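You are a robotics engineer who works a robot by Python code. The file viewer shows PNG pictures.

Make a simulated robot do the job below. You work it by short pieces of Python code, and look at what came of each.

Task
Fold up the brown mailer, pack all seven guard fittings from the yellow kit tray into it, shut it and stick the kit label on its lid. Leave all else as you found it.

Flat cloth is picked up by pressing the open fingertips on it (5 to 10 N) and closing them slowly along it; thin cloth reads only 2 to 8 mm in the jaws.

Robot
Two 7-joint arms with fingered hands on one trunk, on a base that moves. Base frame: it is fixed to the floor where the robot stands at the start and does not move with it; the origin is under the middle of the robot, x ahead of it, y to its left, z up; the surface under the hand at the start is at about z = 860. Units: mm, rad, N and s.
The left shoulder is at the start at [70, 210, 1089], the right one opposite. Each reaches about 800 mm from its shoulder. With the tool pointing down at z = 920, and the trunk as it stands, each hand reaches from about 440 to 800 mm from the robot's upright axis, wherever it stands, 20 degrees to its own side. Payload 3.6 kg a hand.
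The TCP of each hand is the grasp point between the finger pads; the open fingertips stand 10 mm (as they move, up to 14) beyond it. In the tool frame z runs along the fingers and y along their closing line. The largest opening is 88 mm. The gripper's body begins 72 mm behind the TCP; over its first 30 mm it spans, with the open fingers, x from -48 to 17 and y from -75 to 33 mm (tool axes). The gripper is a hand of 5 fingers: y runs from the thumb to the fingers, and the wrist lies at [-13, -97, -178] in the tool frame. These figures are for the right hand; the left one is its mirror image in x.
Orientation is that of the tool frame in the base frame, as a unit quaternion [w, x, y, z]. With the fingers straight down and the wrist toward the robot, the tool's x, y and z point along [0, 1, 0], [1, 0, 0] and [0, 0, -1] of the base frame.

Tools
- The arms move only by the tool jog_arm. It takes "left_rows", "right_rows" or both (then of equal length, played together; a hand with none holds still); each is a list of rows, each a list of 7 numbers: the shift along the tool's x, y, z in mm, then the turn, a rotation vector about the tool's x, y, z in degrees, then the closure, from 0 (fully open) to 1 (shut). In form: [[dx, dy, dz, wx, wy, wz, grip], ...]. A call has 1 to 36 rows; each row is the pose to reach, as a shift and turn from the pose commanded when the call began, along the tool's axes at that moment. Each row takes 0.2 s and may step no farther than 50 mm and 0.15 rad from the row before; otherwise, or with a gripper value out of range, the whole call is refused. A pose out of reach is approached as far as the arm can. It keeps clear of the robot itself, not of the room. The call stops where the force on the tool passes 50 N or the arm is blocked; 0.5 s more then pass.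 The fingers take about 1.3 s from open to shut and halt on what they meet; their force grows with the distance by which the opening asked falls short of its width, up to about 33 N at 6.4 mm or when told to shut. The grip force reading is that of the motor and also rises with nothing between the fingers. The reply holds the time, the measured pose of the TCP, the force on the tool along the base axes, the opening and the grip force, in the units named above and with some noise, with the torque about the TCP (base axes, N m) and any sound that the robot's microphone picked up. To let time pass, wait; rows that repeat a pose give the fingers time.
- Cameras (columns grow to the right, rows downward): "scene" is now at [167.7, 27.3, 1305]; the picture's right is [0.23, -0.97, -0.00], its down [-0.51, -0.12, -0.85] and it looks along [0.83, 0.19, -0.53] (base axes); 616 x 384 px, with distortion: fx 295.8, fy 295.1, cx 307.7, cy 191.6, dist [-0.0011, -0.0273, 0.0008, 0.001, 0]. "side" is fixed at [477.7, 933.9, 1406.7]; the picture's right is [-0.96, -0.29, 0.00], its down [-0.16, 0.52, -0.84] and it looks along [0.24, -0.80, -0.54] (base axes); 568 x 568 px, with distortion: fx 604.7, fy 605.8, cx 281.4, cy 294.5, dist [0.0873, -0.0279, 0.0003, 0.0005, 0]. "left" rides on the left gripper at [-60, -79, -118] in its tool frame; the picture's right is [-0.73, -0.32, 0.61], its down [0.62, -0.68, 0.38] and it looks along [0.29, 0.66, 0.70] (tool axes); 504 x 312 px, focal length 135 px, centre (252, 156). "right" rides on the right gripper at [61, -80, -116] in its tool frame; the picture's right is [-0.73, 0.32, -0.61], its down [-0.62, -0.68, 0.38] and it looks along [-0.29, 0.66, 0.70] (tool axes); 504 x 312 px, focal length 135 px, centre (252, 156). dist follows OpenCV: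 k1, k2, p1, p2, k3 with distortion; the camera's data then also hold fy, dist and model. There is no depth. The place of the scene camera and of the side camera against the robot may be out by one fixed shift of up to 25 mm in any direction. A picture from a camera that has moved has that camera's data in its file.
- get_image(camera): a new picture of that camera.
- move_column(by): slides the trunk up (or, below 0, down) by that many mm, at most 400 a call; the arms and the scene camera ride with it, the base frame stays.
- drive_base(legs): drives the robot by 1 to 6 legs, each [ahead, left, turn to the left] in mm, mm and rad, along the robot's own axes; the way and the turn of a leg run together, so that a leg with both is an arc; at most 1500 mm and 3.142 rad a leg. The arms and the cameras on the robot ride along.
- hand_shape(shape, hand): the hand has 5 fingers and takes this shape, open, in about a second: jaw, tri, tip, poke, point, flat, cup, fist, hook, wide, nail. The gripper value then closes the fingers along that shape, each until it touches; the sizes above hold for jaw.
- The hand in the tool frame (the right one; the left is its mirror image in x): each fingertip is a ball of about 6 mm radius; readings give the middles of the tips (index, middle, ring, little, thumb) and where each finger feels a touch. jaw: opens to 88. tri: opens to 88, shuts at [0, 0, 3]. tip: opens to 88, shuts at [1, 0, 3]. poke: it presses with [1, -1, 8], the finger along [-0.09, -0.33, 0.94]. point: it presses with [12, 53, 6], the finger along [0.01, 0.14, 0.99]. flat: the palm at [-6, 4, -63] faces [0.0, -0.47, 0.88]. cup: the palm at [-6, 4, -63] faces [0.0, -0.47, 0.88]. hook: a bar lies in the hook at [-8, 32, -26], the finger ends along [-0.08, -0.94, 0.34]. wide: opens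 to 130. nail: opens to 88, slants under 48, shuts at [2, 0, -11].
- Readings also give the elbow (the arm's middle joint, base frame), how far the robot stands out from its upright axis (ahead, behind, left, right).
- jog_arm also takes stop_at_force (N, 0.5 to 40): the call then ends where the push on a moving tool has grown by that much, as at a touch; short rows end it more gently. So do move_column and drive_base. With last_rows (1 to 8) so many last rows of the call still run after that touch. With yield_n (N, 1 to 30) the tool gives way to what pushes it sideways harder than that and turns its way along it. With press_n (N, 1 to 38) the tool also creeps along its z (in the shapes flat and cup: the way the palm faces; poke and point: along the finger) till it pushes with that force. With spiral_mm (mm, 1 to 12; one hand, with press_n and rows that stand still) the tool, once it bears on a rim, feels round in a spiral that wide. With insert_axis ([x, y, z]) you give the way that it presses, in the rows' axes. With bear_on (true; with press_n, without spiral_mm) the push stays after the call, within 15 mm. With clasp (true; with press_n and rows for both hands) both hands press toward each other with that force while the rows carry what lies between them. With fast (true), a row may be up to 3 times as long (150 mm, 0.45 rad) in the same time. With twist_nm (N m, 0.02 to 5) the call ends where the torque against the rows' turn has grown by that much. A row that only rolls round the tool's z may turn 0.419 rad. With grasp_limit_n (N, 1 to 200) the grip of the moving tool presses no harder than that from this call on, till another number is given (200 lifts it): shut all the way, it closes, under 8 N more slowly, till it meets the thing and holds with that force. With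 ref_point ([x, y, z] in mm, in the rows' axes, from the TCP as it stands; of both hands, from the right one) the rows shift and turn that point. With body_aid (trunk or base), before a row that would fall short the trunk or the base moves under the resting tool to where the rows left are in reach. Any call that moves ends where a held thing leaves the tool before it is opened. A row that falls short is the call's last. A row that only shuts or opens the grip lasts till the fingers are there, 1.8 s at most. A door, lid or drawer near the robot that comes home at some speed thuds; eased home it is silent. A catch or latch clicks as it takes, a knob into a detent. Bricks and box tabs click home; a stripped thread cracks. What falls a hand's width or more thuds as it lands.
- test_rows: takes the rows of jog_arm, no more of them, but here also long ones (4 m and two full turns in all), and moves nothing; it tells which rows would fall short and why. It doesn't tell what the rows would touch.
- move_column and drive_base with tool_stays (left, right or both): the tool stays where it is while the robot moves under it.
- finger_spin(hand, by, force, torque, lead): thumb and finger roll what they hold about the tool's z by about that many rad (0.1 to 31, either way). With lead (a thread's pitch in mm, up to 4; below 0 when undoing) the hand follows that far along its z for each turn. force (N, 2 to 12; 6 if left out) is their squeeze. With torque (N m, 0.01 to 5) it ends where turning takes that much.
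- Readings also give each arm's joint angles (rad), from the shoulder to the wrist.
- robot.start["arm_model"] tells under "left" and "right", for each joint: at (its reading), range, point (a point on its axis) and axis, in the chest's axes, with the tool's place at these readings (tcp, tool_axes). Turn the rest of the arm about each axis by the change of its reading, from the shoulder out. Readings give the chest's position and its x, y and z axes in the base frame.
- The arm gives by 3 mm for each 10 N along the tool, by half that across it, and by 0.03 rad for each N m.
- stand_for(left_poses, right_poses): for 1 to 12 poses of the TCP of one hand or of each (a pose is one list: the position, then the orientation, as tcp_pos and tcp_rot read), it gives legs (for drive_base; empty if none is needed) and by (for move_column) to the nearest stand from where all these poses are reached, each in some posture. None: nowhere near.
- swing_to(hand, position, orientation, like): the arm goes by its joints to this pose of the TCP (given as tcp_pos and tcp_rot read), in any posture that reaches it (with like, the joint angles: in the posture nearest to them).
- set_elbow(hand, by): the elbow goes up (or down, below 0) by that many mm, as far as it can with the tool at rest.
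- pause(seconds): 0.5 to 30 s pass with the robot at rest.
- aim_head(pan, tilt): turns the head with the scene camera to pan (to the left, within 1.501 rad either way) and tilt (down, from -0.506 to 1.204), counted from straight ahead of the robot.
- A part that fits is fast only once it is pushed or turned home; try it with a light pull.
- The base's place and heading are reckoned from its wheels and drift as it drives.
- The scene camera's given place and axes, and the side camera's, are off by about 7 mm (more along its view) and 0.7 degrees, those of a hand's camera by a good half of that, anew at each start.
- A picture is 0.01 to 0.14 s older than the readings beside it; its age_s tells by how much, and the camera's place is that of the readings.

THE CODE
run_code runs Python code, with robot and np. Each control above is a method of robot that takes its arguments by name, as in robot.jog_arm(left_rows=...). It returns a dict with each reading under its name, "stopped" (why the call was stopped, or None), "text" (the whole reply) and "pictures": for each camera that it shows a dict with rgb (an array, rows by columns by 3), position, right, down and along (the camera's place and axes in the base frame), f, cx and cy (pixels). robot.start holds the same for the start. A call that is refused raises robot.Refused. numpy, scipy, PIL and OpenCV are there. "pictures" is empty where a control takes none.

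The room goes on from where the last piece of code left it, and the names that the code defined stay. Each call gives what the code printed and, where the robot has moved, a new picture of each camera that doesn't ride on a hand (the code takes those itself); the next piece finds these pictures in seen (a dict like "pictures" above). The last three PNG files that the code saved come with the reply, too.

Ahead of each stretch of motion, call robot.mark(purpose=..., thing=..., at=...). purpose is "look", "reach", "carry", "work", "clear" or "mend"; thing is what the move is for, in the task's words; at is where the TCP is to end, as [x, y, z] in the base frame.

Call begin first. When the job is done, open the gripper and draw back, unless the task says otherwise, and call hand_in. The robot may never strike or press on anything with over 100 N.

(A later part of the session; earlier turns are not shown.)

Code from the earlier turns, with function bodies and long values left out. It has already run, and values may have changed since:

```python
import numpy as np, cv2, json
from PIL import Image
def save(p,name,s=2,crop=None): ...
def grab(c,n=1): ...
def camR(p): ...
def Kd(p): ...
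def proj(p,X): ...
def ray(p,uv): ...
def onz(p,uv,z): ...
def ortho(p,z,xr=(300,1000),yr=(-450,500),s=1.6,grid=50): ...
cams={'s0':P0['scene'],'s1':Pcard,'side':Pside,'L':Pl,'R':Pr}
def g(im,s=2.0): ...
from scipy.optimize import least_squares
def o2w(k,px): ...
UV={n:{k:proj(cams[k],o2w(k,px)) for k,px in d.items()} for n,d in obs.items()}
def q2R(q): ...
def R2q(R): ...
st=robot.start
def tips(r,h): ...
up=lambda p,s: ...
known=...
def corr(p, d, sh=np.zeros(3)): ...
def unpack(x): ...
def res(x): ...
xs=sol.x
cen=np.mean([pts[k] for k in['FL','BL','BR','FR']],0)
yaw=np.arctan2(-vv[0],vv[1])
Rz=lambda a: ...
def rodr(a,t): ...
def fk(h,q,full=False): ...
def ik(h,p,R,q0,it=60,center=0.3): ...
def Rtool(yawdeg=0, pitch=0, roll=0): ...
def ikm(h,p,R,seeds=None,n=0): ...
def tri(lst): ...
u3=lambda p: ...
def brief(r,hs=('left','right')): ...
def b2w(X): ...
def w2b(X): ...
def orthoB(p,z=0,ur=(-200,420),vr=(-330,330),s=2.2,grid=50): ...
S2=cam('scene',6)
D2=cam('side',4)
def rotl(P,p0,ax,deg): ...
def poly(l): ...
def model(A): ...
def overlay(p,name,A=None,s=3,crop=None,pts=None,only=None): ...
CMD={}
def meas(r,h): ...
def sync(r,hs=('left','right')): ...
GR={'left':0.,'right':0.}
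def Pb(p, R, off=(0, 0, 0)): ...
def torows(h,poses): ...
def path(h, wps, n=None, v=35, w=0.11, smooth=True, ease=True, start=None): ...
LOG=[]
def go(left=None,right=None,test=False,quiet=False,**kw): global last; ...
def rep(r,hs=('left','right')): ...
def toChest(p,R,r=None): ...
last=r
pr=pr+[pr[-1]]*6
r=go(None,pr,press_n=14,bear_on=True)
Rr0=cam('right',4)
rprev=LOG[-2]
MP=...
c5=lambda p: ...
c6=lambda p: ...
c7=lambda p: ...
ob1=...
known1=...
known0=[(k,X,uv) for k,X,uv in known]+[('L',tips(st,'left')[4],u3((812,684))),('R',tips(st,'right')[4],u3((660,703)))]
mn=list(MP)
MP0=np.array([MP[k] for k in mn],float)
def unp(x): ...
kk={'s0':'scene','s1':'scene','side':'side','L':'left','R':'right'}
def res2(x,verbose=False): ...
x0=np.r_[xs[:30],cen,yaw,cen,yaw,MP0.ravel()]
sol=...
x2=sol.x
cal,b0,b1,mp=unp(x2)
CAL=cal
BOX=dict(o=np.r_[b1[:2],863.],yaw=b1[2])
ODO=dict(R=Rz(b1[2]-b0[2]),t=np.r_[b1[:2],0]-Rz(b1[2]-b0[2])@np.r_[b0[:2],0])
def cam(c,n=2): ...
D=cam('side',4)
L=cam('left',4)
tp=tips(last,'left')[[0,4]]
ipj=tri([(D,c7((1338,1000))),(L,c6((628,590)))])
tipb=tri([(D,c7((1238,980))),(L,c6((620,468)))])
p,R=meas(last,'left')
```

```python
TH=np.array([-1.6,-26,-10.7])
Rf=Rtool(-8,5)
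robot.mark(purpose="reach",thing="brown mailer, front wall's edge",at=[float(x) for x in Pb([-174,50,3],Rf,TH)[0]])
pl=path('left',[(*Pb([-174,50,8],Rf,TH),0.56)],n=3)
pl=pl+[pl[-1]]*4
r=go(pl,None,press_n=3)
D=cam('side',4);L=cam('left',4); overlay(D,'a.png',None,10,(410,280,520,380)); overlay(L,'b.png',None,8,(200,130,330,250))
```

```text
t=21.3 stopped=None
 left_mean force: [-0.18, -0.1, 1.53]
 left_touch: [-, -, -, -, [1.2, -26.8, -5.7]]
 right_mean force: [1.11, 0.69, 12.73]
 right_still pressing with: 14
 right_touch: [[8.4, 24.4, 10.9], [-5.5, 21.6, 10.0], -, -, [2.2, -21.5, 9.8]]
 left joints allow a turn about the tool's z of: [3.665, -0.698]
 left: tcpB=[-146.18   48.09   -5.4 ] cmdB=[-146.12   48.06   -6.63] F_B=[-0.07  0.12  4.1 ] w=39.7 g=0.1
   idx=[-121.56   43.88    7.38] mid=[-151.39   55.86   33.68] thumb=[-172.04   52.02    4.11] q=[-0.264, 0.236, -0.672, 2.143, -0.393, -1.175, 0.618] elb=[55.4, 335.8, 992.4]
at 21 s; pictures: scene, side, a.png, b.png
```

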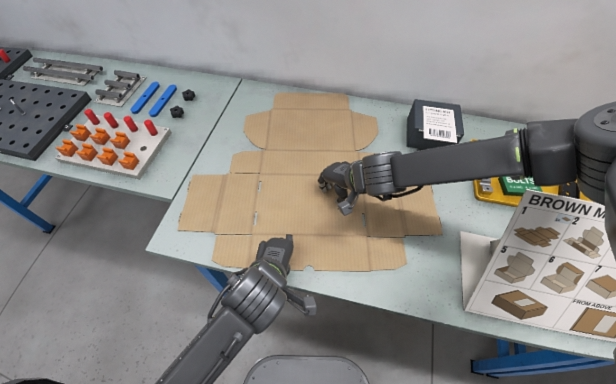

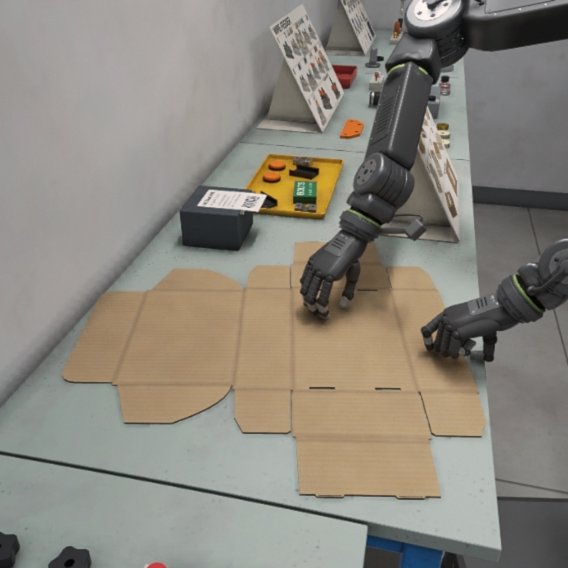

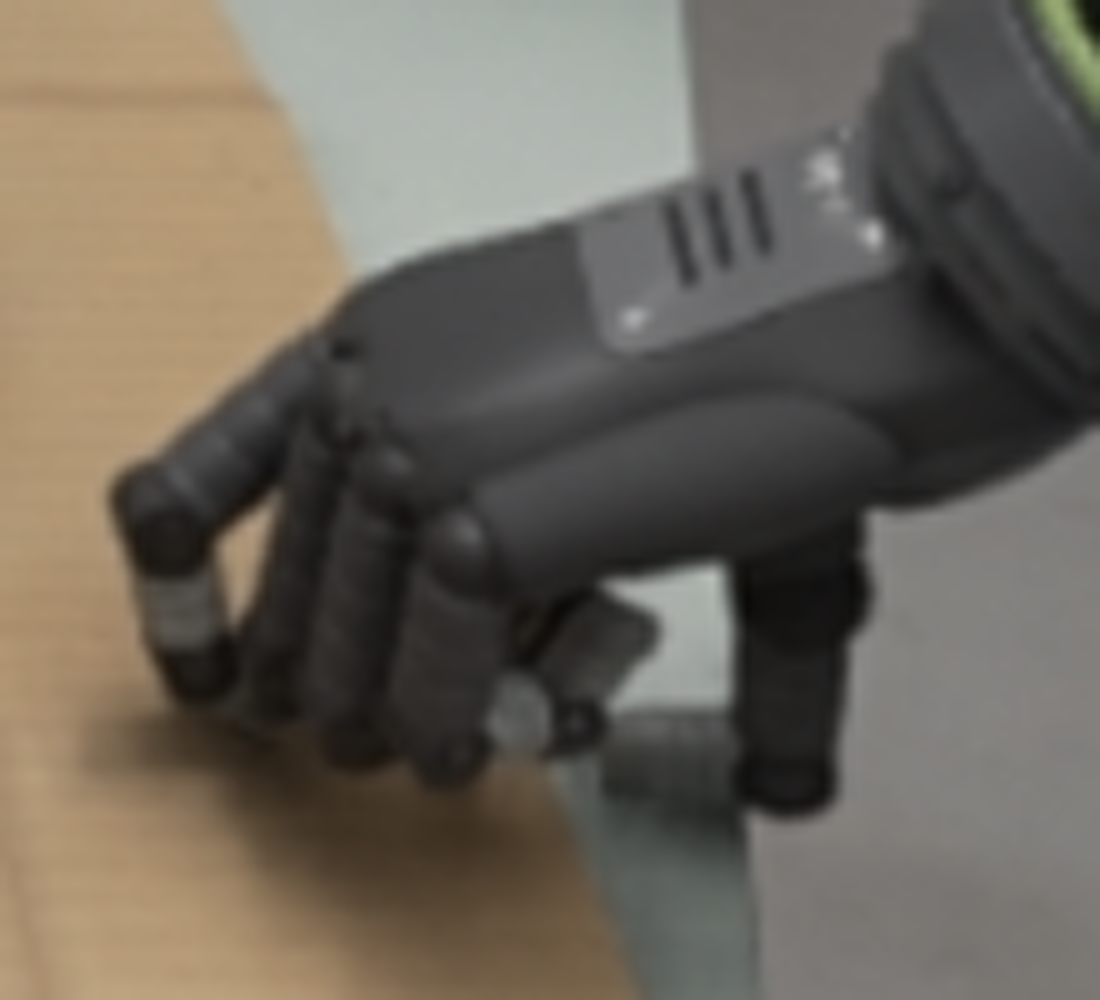

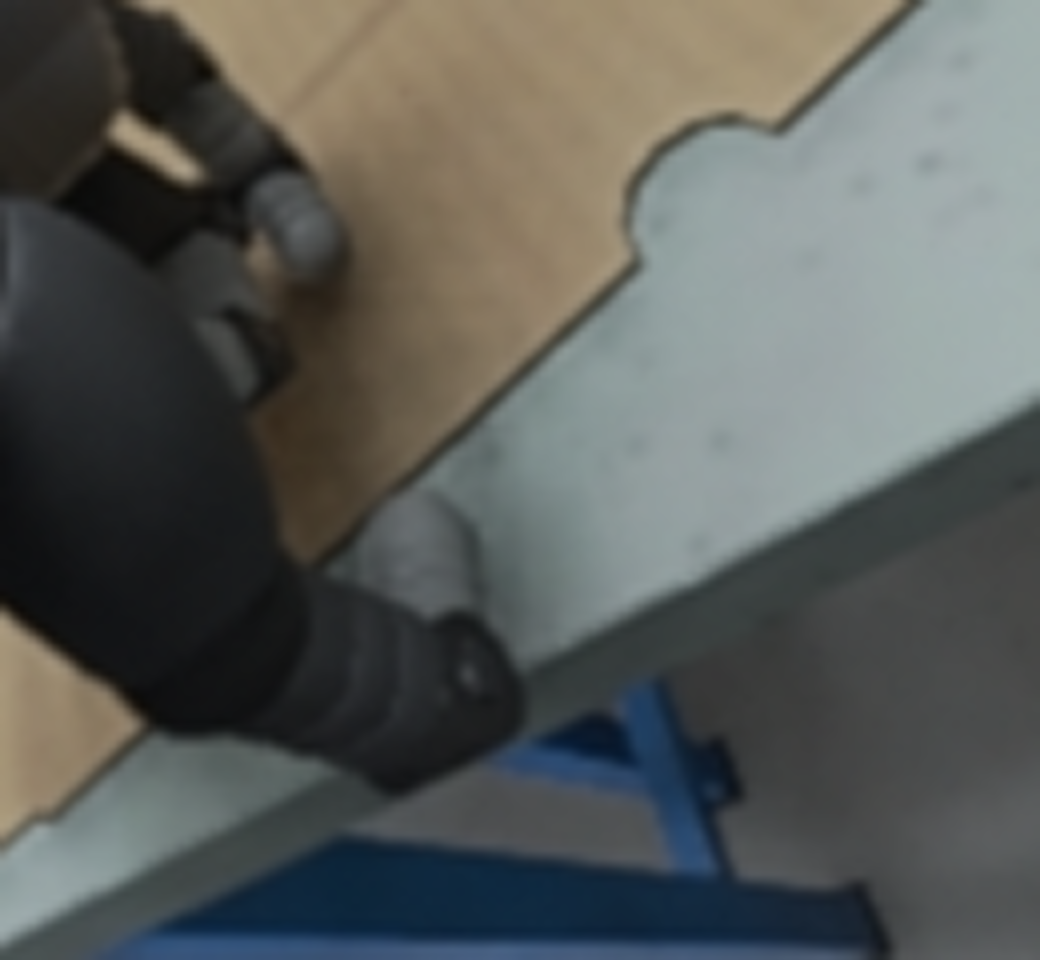

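```python
def shiftB(h,d,R=None,g=None):
    return (CMD[h][0]+Rz(BOX['yaw'])@np.array(d,float),CMD[h][1] if R is None else Rz(BOX['yaw'])@R,GR[h] if g is None else g)
robot.mark(purpose="work",thing="brown mailer, get under the front wall",at=[float(x) for x in shiftB('left',[8,0,0])[0]])
pl=[shiftB('left',[d,0,0]) for d in(2,4,6,7.5,7.5,7.5)]
r=go(pl,None,press_n=3)
print(r['left_fingertips'])
D=cam('side',4);L=cam('left',4); overlay(D,'a.png',None,10,(410,280,520,380)); overlay(L,'b.png',None,8,(200,130,330,250))
```

```text
t=23.1 stopped=None
 left_mean force: [-0.74, -0.26, 2.46]
 left_touch: [-, -, -, -, [0.0, -23.8, -6.2]]
 right_mean force: [1.32, 1.14, 14.6]
 right_still pressing with: 14
 right_touch: [[8.8, 25.0, 10.2], [-7.7, 22.7, 9.9], -, -, [2.8, -30.3, 9.6]]
 left joints allow a turn about the tool's z of: [3.665, -0.524]
 left: tcpB=[-138.57   48.43   -4.9 ] cmdB=[-138.57   48.43   -4.9 ] F_B=[-1.13 -0.29  1.9 ] w=39.9 g=0.0
   idx=[-113.96   44.19    7.88] mid=[-143.8   56.1   34.2] thumb=[-165.39   50.75    4.94] q=[-0.243, 0.229, -0.665, 2.129, -0.379, -1.178, 0.609] elb=[60.6, 335.3, 990.0]
[[-0.9, 26.0, -10.5], [6.9, -2.7, -39.5], [20.6, -5.9, -45.9], [29.6, -6.7, -51.3], [-1.3, -25.9, -12.2]]
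at 23 s; pictures: scene, side, a.png, b.png
```

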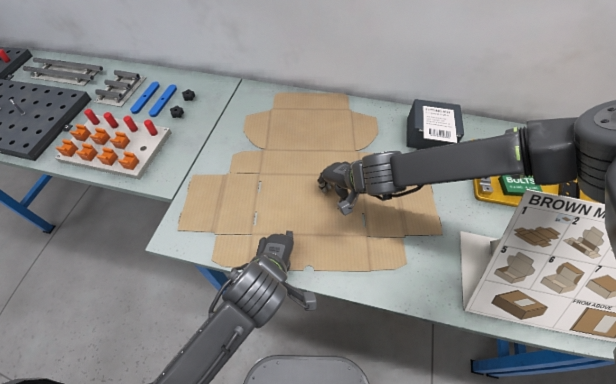

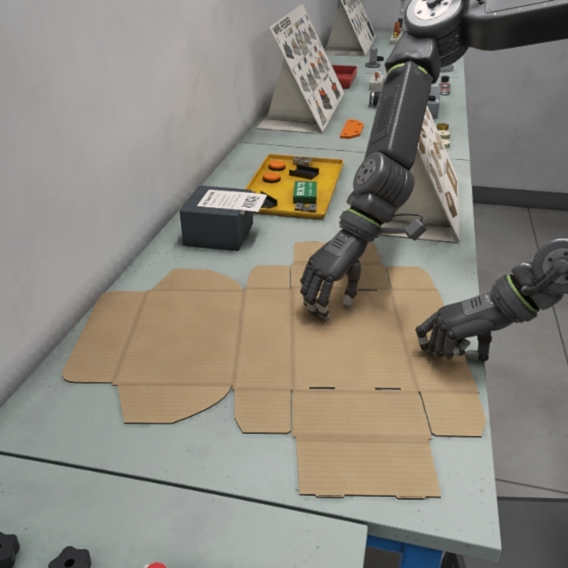

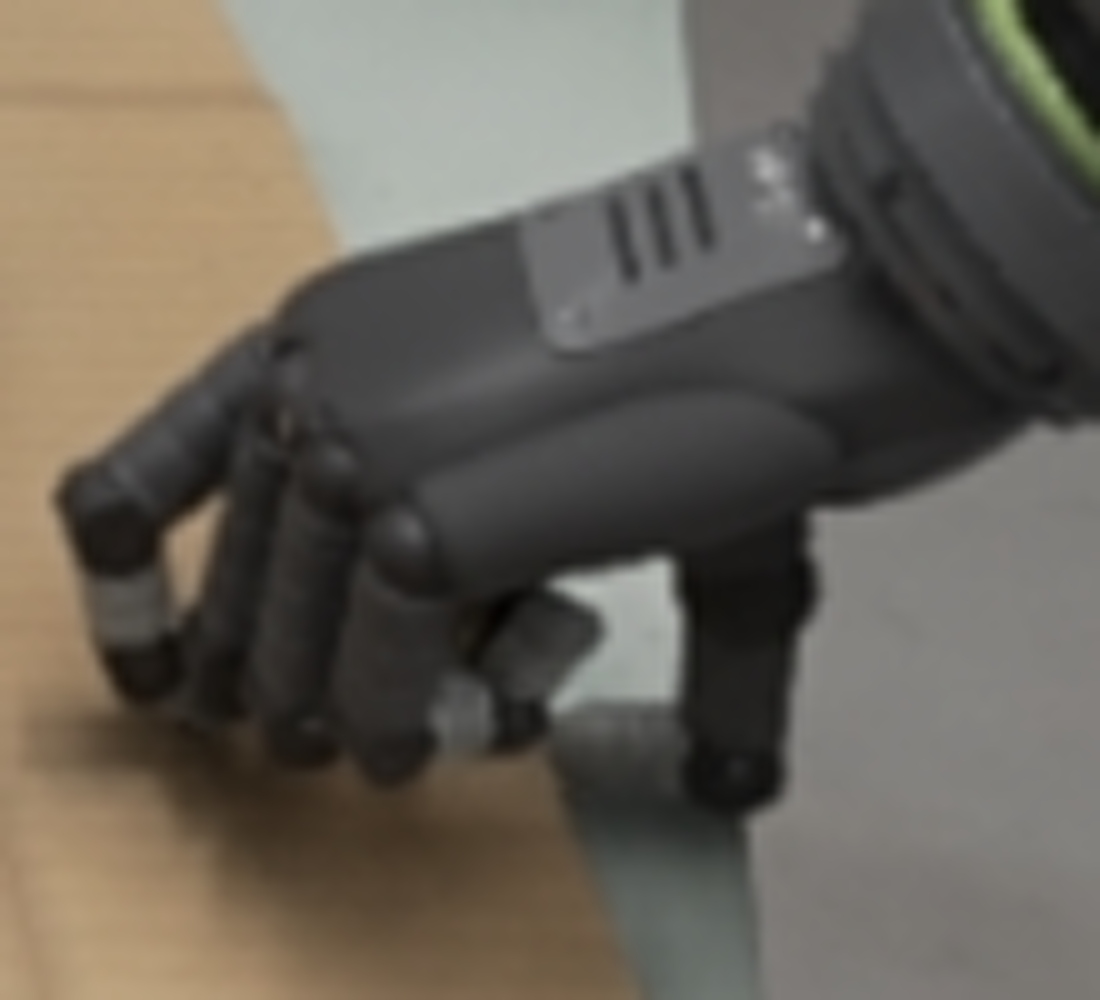

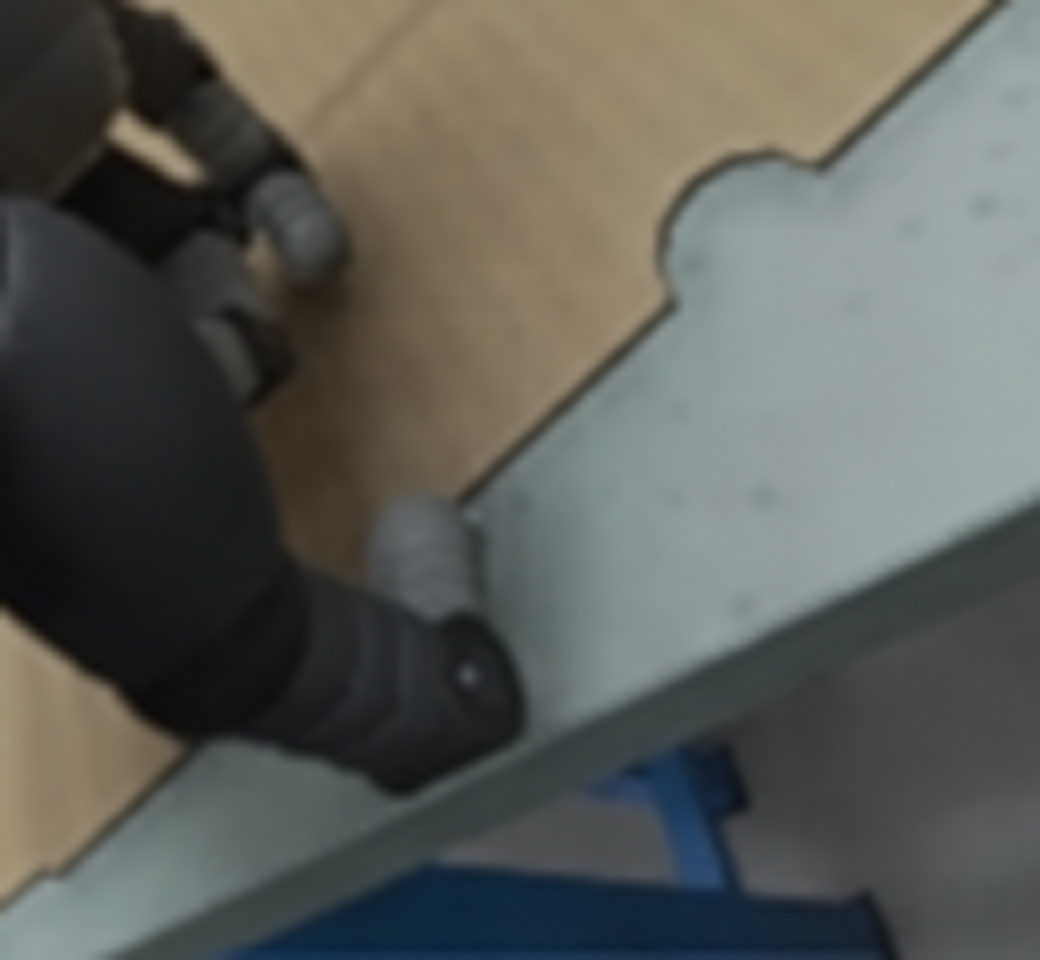

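```python
pl=[shiftB('left',[d,0,0]) for d in(1,2,3,3,3,3)]
r=go(pl,None,press_n=4.5)
print(r['left_fingertips'],r['left_torque'])
D=cam('side',4);L=cam('left',4); overlay(D,'a.png',None,10,(410,280,520,380)); overlay(L,'b.png',None,8,(200,130,330,250))
```

```text
t=25.0 stopped=None
 left_mean force: [-4.96, 0.02, 4.36]
 left_touch: [-, -, -, -, [1.2, -24.1, -5.2]]
 right_mean force: [1.45, 0.02, 13.19]
 right_still pressing with: 14
 right_touch: [[7.9, 26.1, 10.9], [-7.6, 22.2, 9.8], -, -, [4.2, -25.4, 10.3]]
 left joints allow a turn about the tool's z of: [3.665, -0.524]
 left: tcpB=[-136.71   48.71   -6.3 ] cmdB=[-135.93   48.41   -7.5 ] F_B=[-4.84  1.96  3.8 ] w=40.1 g=0.1
   idx=[-112.11   44.44    6.48] mid=[-141.94   56.38   32.8 ] thumb=[-164.52   51.      3.25] q=[-0.236, 0.229, -0.661, 2.126, -0.372, -1.18, 0.606] elb=[63.3, 335.3, 987.4]
[[-0.9, 26.0, -10.5], [6.9, -2.7, -39.5], [20.6, -5.9, -45.9], [29.6, -6.7, -51.3], [-1.5, -26.9, -12.0]] [0.01, 0.1, -0.05]
at 25 s; pictures: scene, side, a.png, b.png
```

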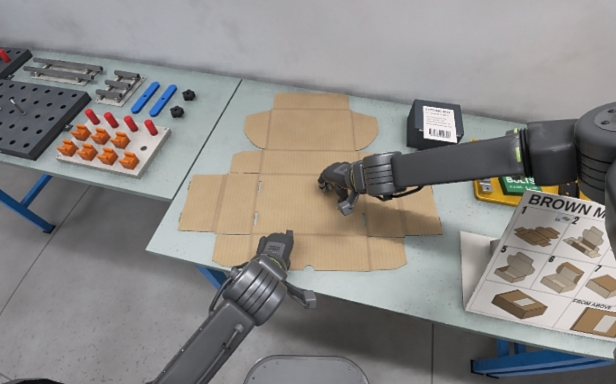

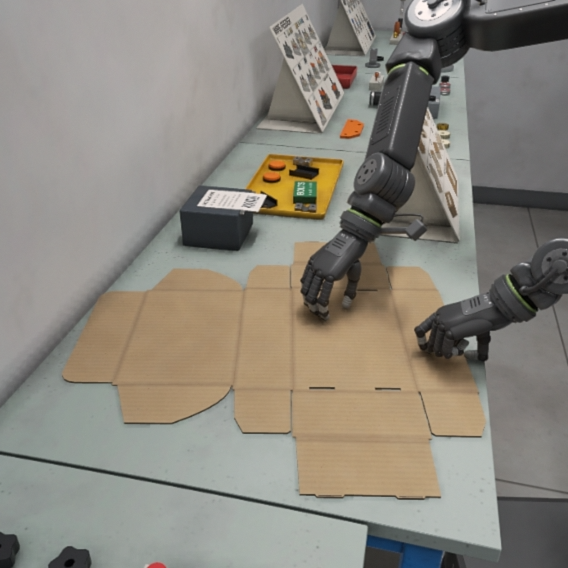

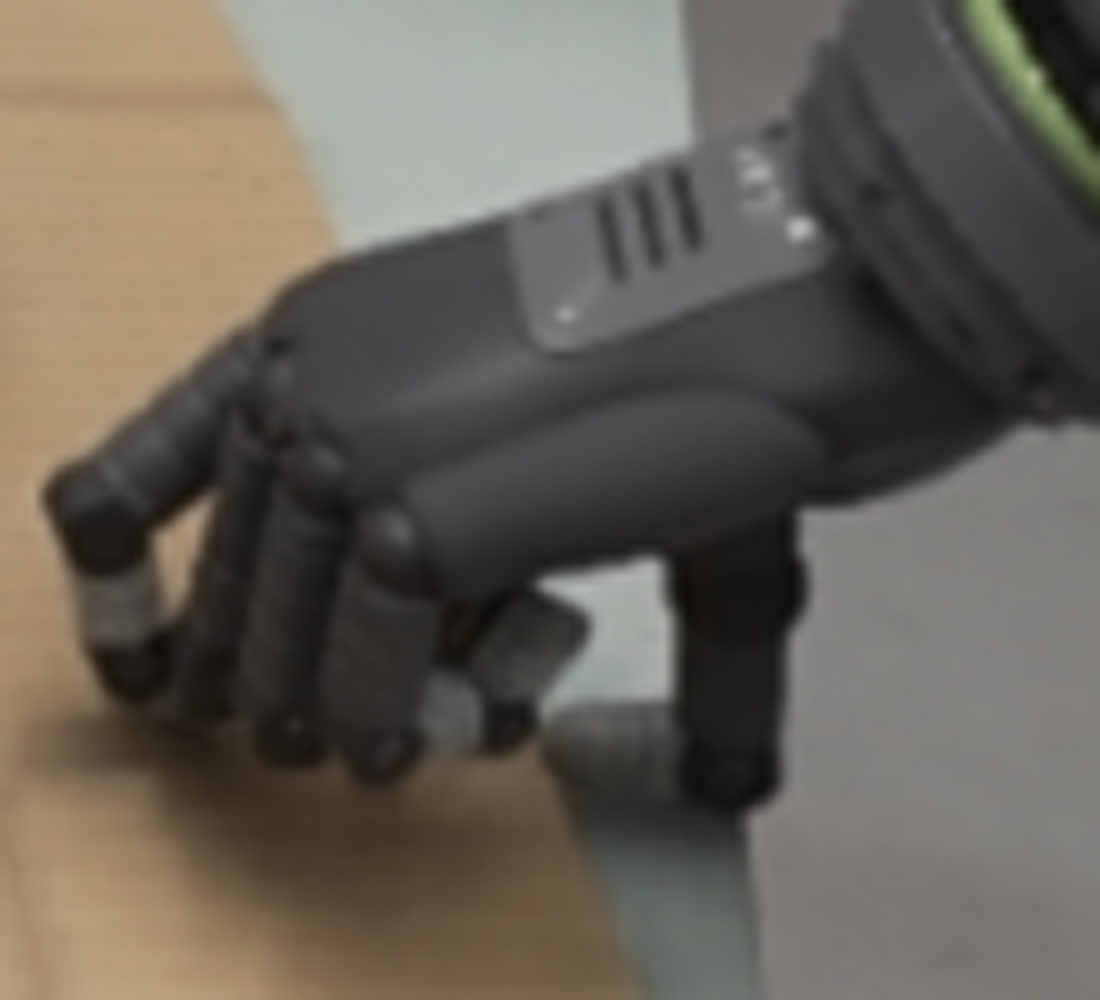

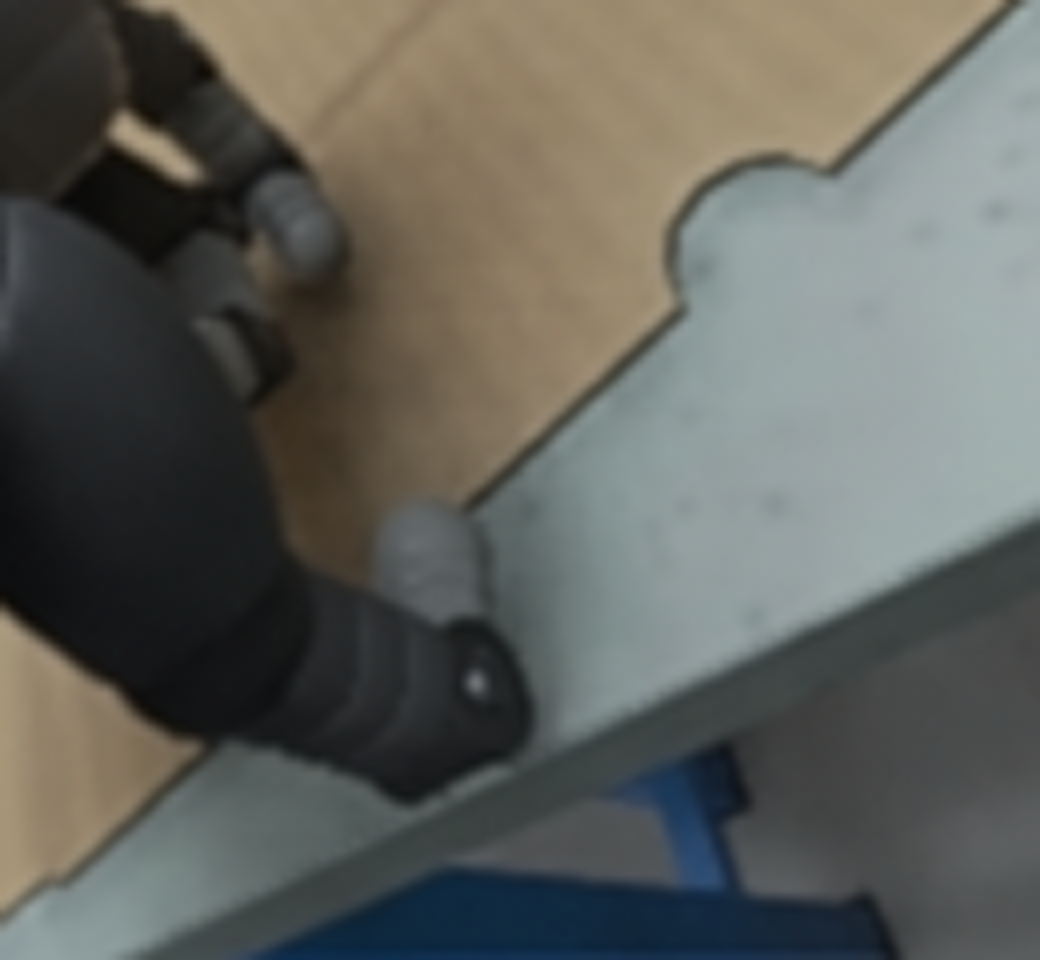

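```python
robot.mark(purpose="work",thing="brown mailer, fold the front wall up",at=[float(x) for x in shiftB('left',[9,0,35])[0]])
F0=CMD['left'][0].copy()
def arcF(t,pre=1.0): 
    t=np.radians(t); return [79*(1-np.cos(t))+pre,0,79*np.sin(t)+2]
pl=[shiftB('left',arcF(t)) for t in(0,2,5,9,14,19,23,25)]
r=go(pl,None)
print(r['left_fingertips'],r['left_torque'])
D=cam('side',4);L=cam('left',4); overlay(D,'a.png',dict(F=25),6,(360,240,530,450),only=['F','eFL','eFR']); overlay(L,'b.png',None,8,(200,130,330,250))
```

```text
t=28.1 stopped=None
 right_still pressing with: 14
 right_touch: [[8.8, 25.0, 10.3], [-6.6, 22.1, 10.1], -, -, [3.1, -28.5, 10.6]]
 left joints allow a turn about the tool's z of: [5.236, -0.524]
 left: tcpB=[-127.87   47.23   27.4 ] cmdB=[-127.53   48.41   27.88] F_B=[0.2  0.67 0.2 ] w=38.9 g=0.0
   idx=[-103.28   43.04   40.25] mid=[-133.22   54.91   66.48] thumb=[-154.1    49.84   37.52] q=[-0.195, 0.202, -0.656, 2.203, -0.342, -1.292, 0.552] elb=[78.7, 327.5, 985.4]
[[-0.9, 26.0, -10.5], [6.9, -2.7, -39.5], [20.6, -5.9, -45.9], [29.6, -6.7, -51.3], [-0.9, -25.3, -12.5]] [-0.01, -0.05, -0.03]
at 28 s; pictures: scene, side, a.png, b.png
```

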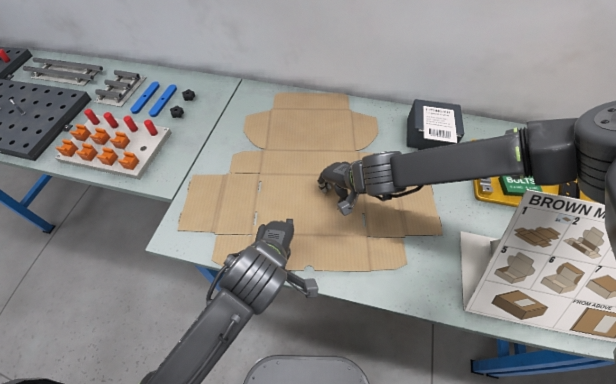

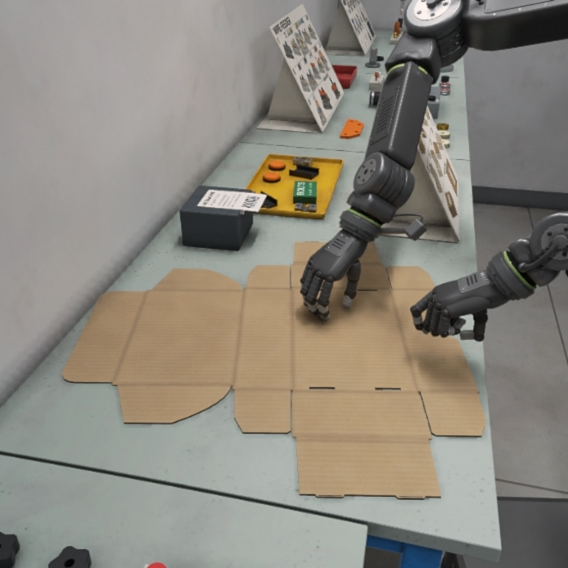

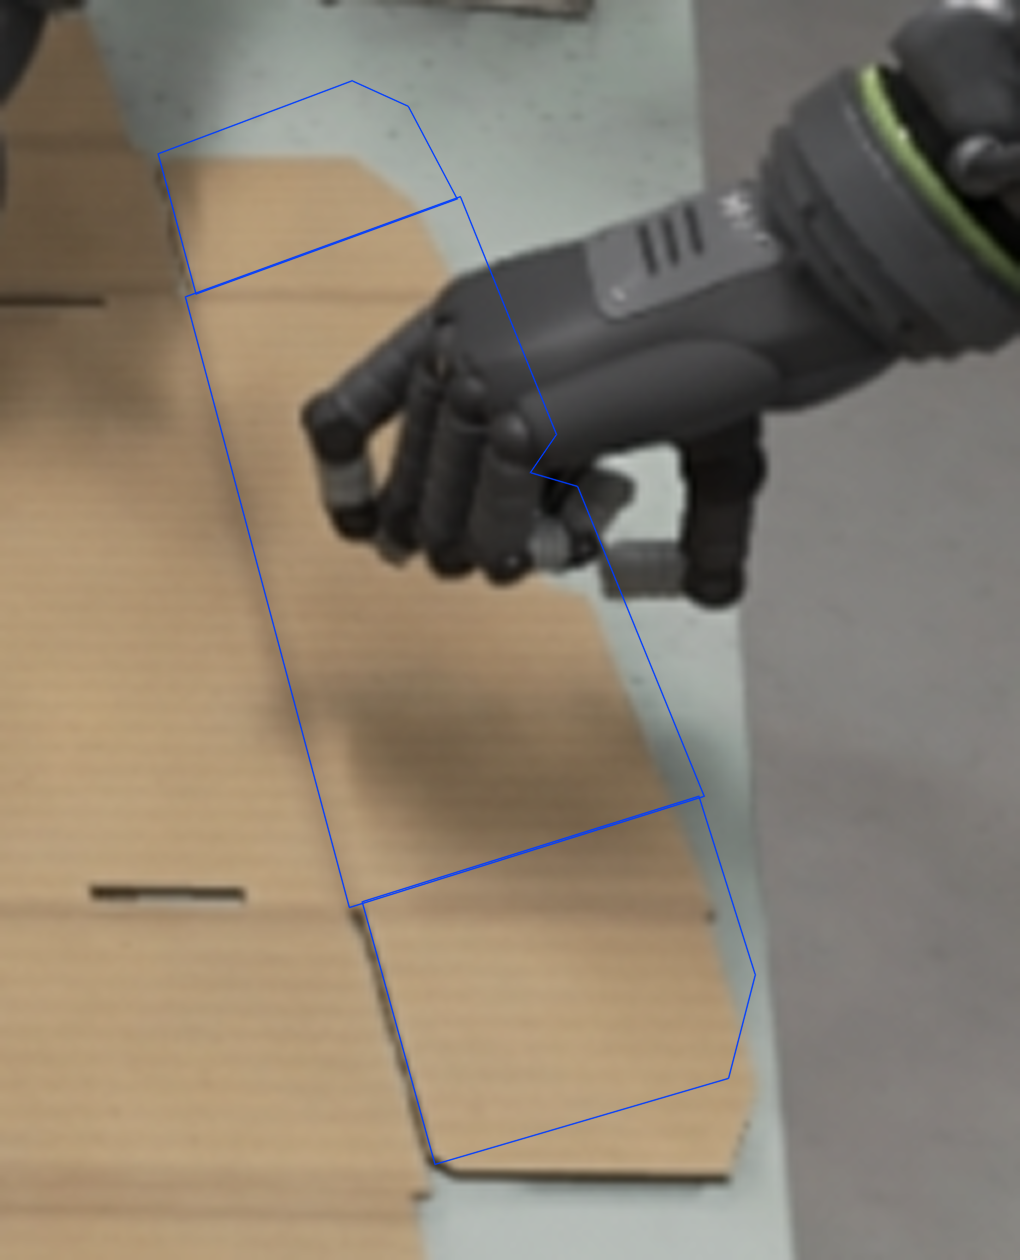

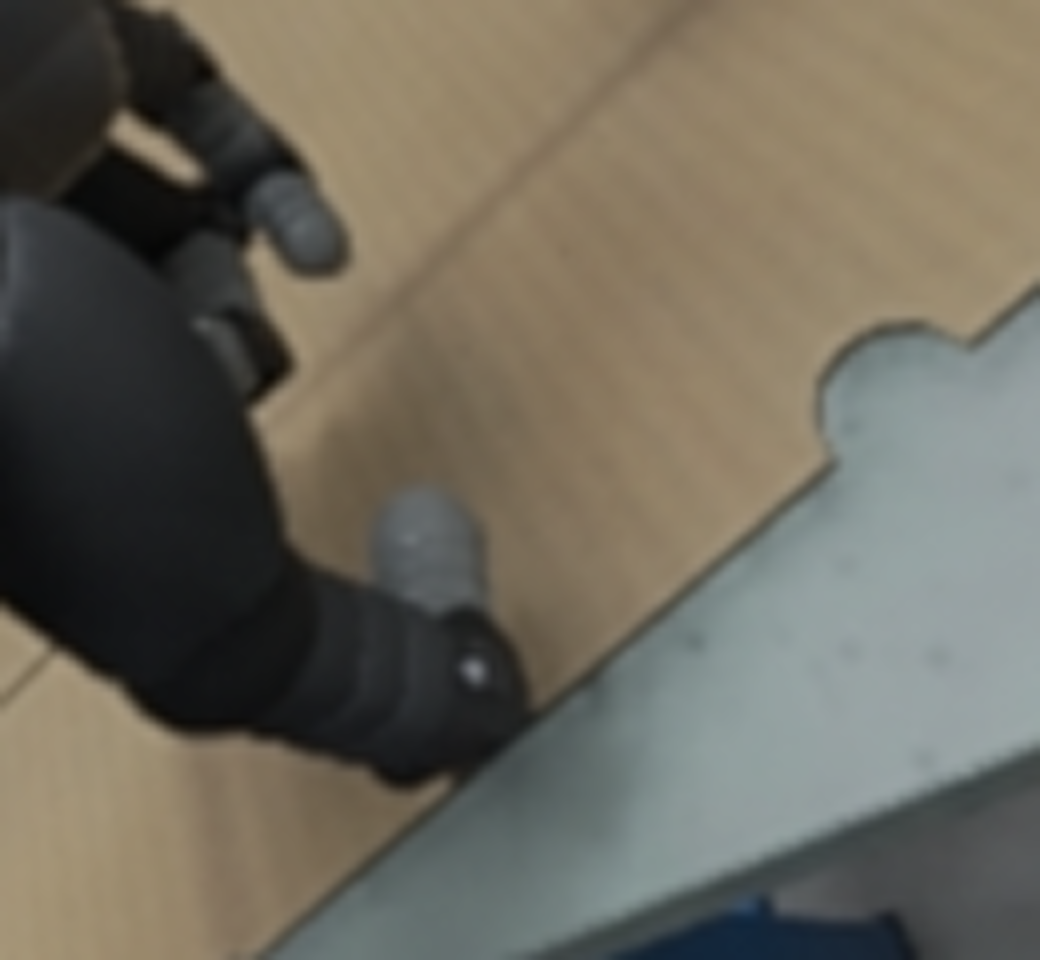

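```python
D=cam('side',12);L=cam('left',12)
def zoom(p,c,hw,s,gain=1.0,pts=None):
    x,y=int(c[0]),int(c[1]); crop=(x-hw,y-hw,x+hw,y+hw)
    q=dict(p); q['rgb']=np.clip(255*(p['rgb']/255.)**(1/gain),0,255).astype(np.uint8)
    return overlay(q,None,None,s,crop,pts)
tp=tips(last,'left')[[0,4]]
a=zoom(D,proj(D,tp[1]),16,24,1.5,tp); b=zoom(L,proj(L,tp[1]),16,24,1.5,tp)
Image.fromarray(np.hstack([a,b])).save('a.png')
print(np.linalg.norm(tp[1]-D['position'])/604,np.linalg.norm(tp[1]-L['position'])/135)
tr=tips(last,'right')[[0,1,4]]
a=zoom(D,proj(D,tr[0]),24,16,1.5,tr); b=zoom(L,proj(L,tr[0]),24,16,1.5,tr)
Image.fromarray(np.hstack([a,b])).save('b.png')
```

```text
1.4574507476454548 0.9877404096218274
at 28 s; pictures: a.png, b.png
```

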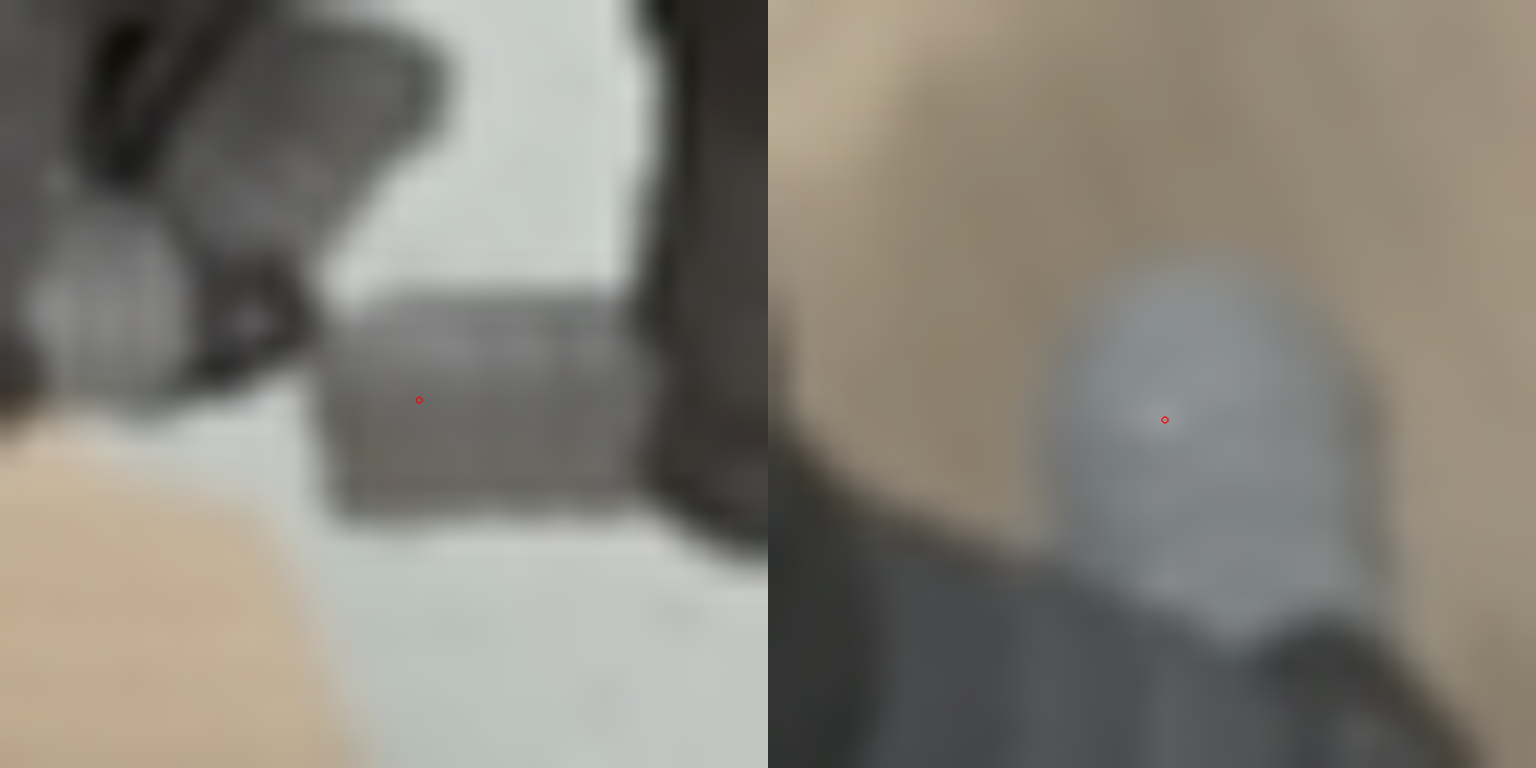

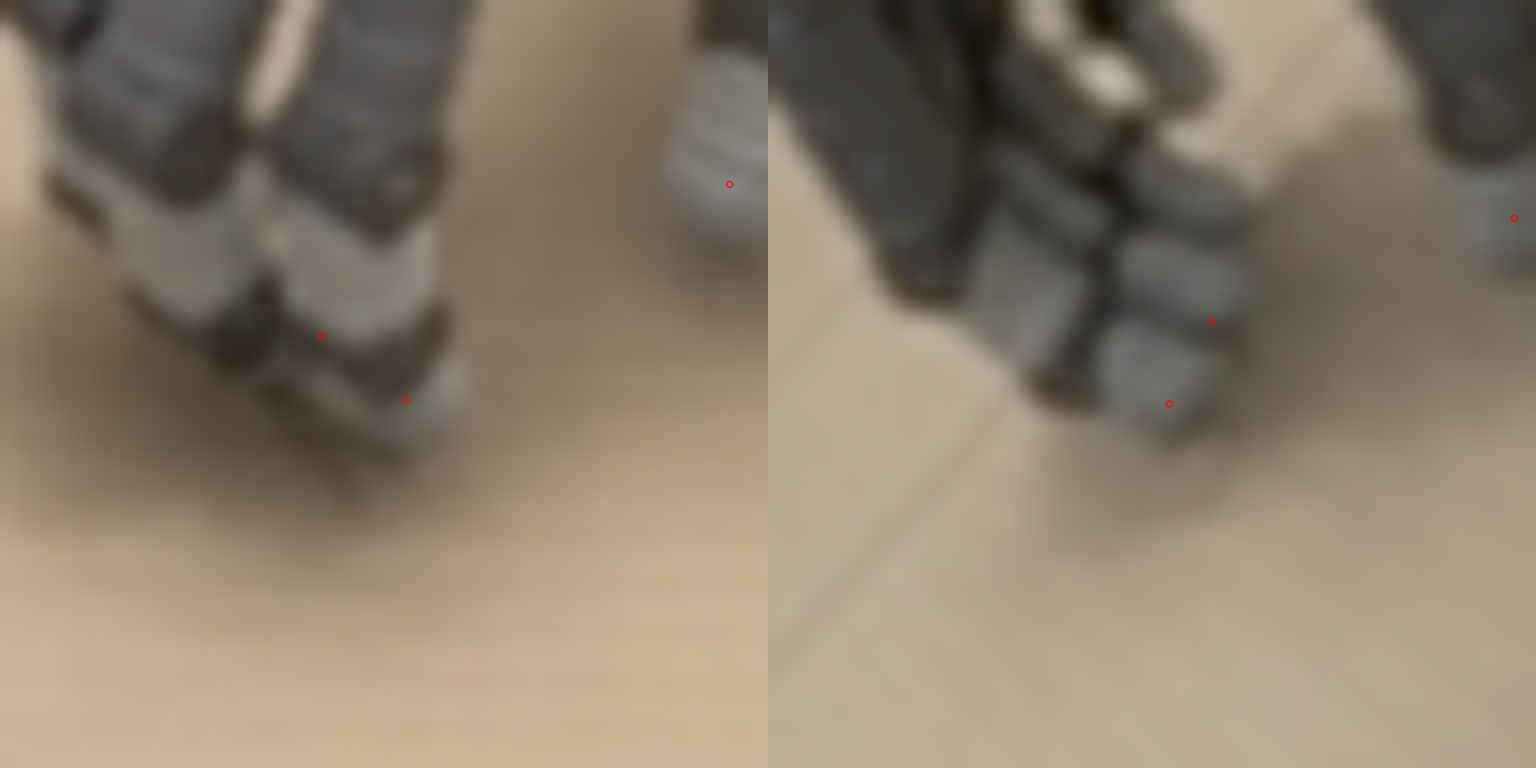

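```python
Image.fromarray(orthoB(L,-3,(-260,-100),(-100,250),4,grid=20)).save('a.png')
E=w2b(onz(D,[u3((1500,1650)),u3((1463,1170)),u3((1440,900)),u3((1420,640))],860)); print(E)
Rg=Rtool(-12,25); TH=np.array([-1.2,-25.6,-11.6])
def wallF(t,rho=70,v=90,du=-42):
    t=np.radians(t); return [du-82-rho*np.cos(t)-9.3*np.sin(t),v,rho*np.sin(t)-9.3*np.cos(t)]
wl=[(*Pb([-188,80,22],Rtool(-10,15),TH),0.56),(*Pb([-195,90,-13],Rg,TH),0.56)]
pl=path('left',wl)+[(*Pb(wallF(t),Rg,TH),0.56) for t in range(0,121,15)]
t=go(pl,None,test=True)
```

```text
[[-120.54  350.75   -3.  ]
 [-174.57  116.97   -3.  ]
 [-222.21 -100.01   -3.  ]
 [-294.39 -428.18   -3.  ]]
every row is in reach
left fingertips at the last pose, as now bent (base frame): [[516.0, 278.0, 950.0], [478.0, 283.0, 963.0], [471.0, 296.0, 968.0], [467.0, 305.0, 973.0], [470.0, 274.0, 929.0]]
at 28 s; pictures: scene, side, a.png
```

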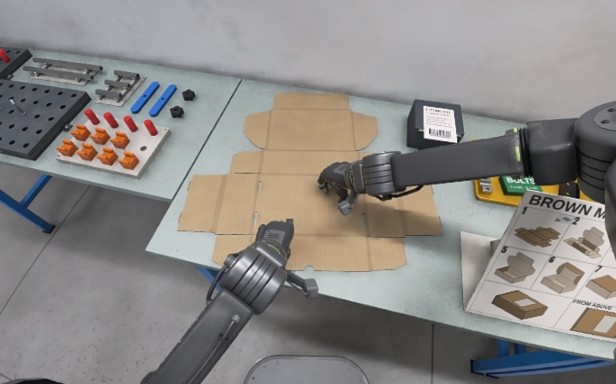

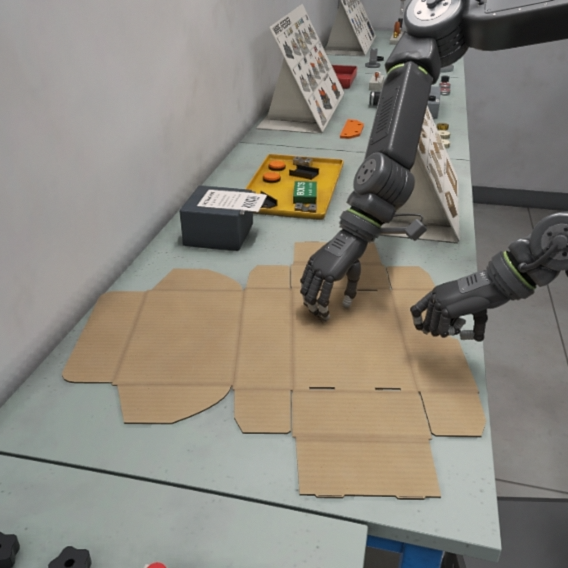

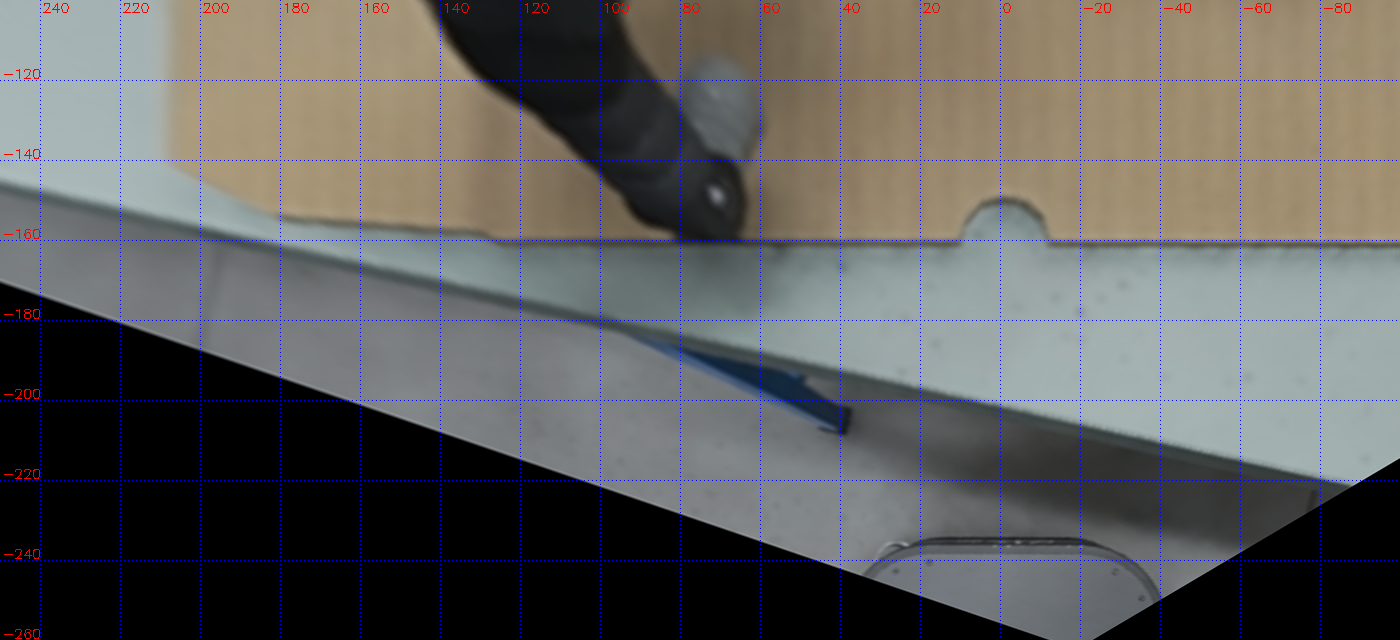

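```python
Rg=Rtool(-12,28)
wl=[(*Pb([-186,80,24],Rtool(-10,17),TH),0.56),(*Pb([-192.5,90,-13],Rg,TH),0.56)]
robot.mark(purpose="mend",thing="brown mailer, thumb below the front wall's edge",at=[float(x) for x in wl[-1][0]])
r=go(path('left',wl,v=25),None)
if not r['stopped'] and w2b(tips(r,'left'))[0,2]>8:
    sync(r,['right'])
    w_=shiftB('right',[-40,0,0])
    robot.mark(purpose="work",thing="brown mailer, draw the front wall over the table's edge",at=[float(x) for x in w_[0]])
    pr=path('right',[w_],v=9); pr+=[pr[-1]]
    r=go(None,pr,press_n=14,bear_on=True); rep(r,['left'])
D=cam('side',3);L=cam('left',3);S_=cam('scene',3)
Image.fromarray(orthoB(D,0,(-240,400),(-330,330),2)).save('a.png'); overlay(L,'b.png',None,3)
```

```text
t=30.0 stopped=None
 right_still pressing with: 14
 right_touch: [[7.6, 26.1, 9.6], -, -, -, [2.3, -27.4, 9.8]]
 left joints allow a turn about the tool's z of: [4.363, -0.524]
 left: tcpB=[-165.    85.5  -11.9] cmdB=[-164.81   85.34  -11.22] F_B=[ 0.07 -0.12 -0.4 ] w=38.9 g=0.0
   idx=[-147.7    80.97    9.71] mid=[-184.29   96.67   21.54] thumb=[-193.17   90.41  -13.72] q=[-0.579, 0.333, -0.525, 2.103, -0.906, -0.501, 0.986] elb=[-34.3, 342.9, 1031.4]
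t=32.2 stopped=None
 right_still pressing with: 14
 right_touch: [[7.7, 24.0, 10.4], [-6.2, 23.5, 10.3], -, -, [3.6, -27.8, 9.8]]
 right joints allow a turn about the tool's z of: [2.793, -0.524]
 right: tcpB=[-23.66 -52.81   9.7 ] cmdB=[-24.16 -52.99   5.62] F_B=[ 3.38  1.19 13.6 ] w=35.4 g=0.1
   idx=[ -8.93 -33.75   7.1 ] mid=[  0.6  -44.94   6.73] thumb=[-42.55 -67.16   7.08] q=[1.351, 0.579, -2.093, 1.81, -2.684, 0.621, -1.925] elb=[534.1, -174.3, 1215.0]
t=32.2 stopped=None
 right_still pressing with: 14
 right_touch: [[7.7, 24.0, 10.4], [-6.2, 23.5, 10.3], -, -, [3.6, -27.8, 9.8]]
 right joints allow a turn about the tool's z of: [2.793, -0.524]
 left: tcpB=[-164.05   83.44  -12.5 ] cmdB=[-164.81   85.34  -11.22] F_B=[ 0.33 -0.31  0.5 ] w=38.9 g=0.1
   idx=[-146.65   78.93    9.04] mid=[-183.24   94.5    21.03] thumb=[-192.24   88.27  -14.2 ] q=[-0.579, 0.333, -0.525, 2.103, -0.904, -0.503, 0.984] elb=[-34.3, 342.9, 1031.4]
at 32 s; pictures: scene, side, a.png, b.png
```

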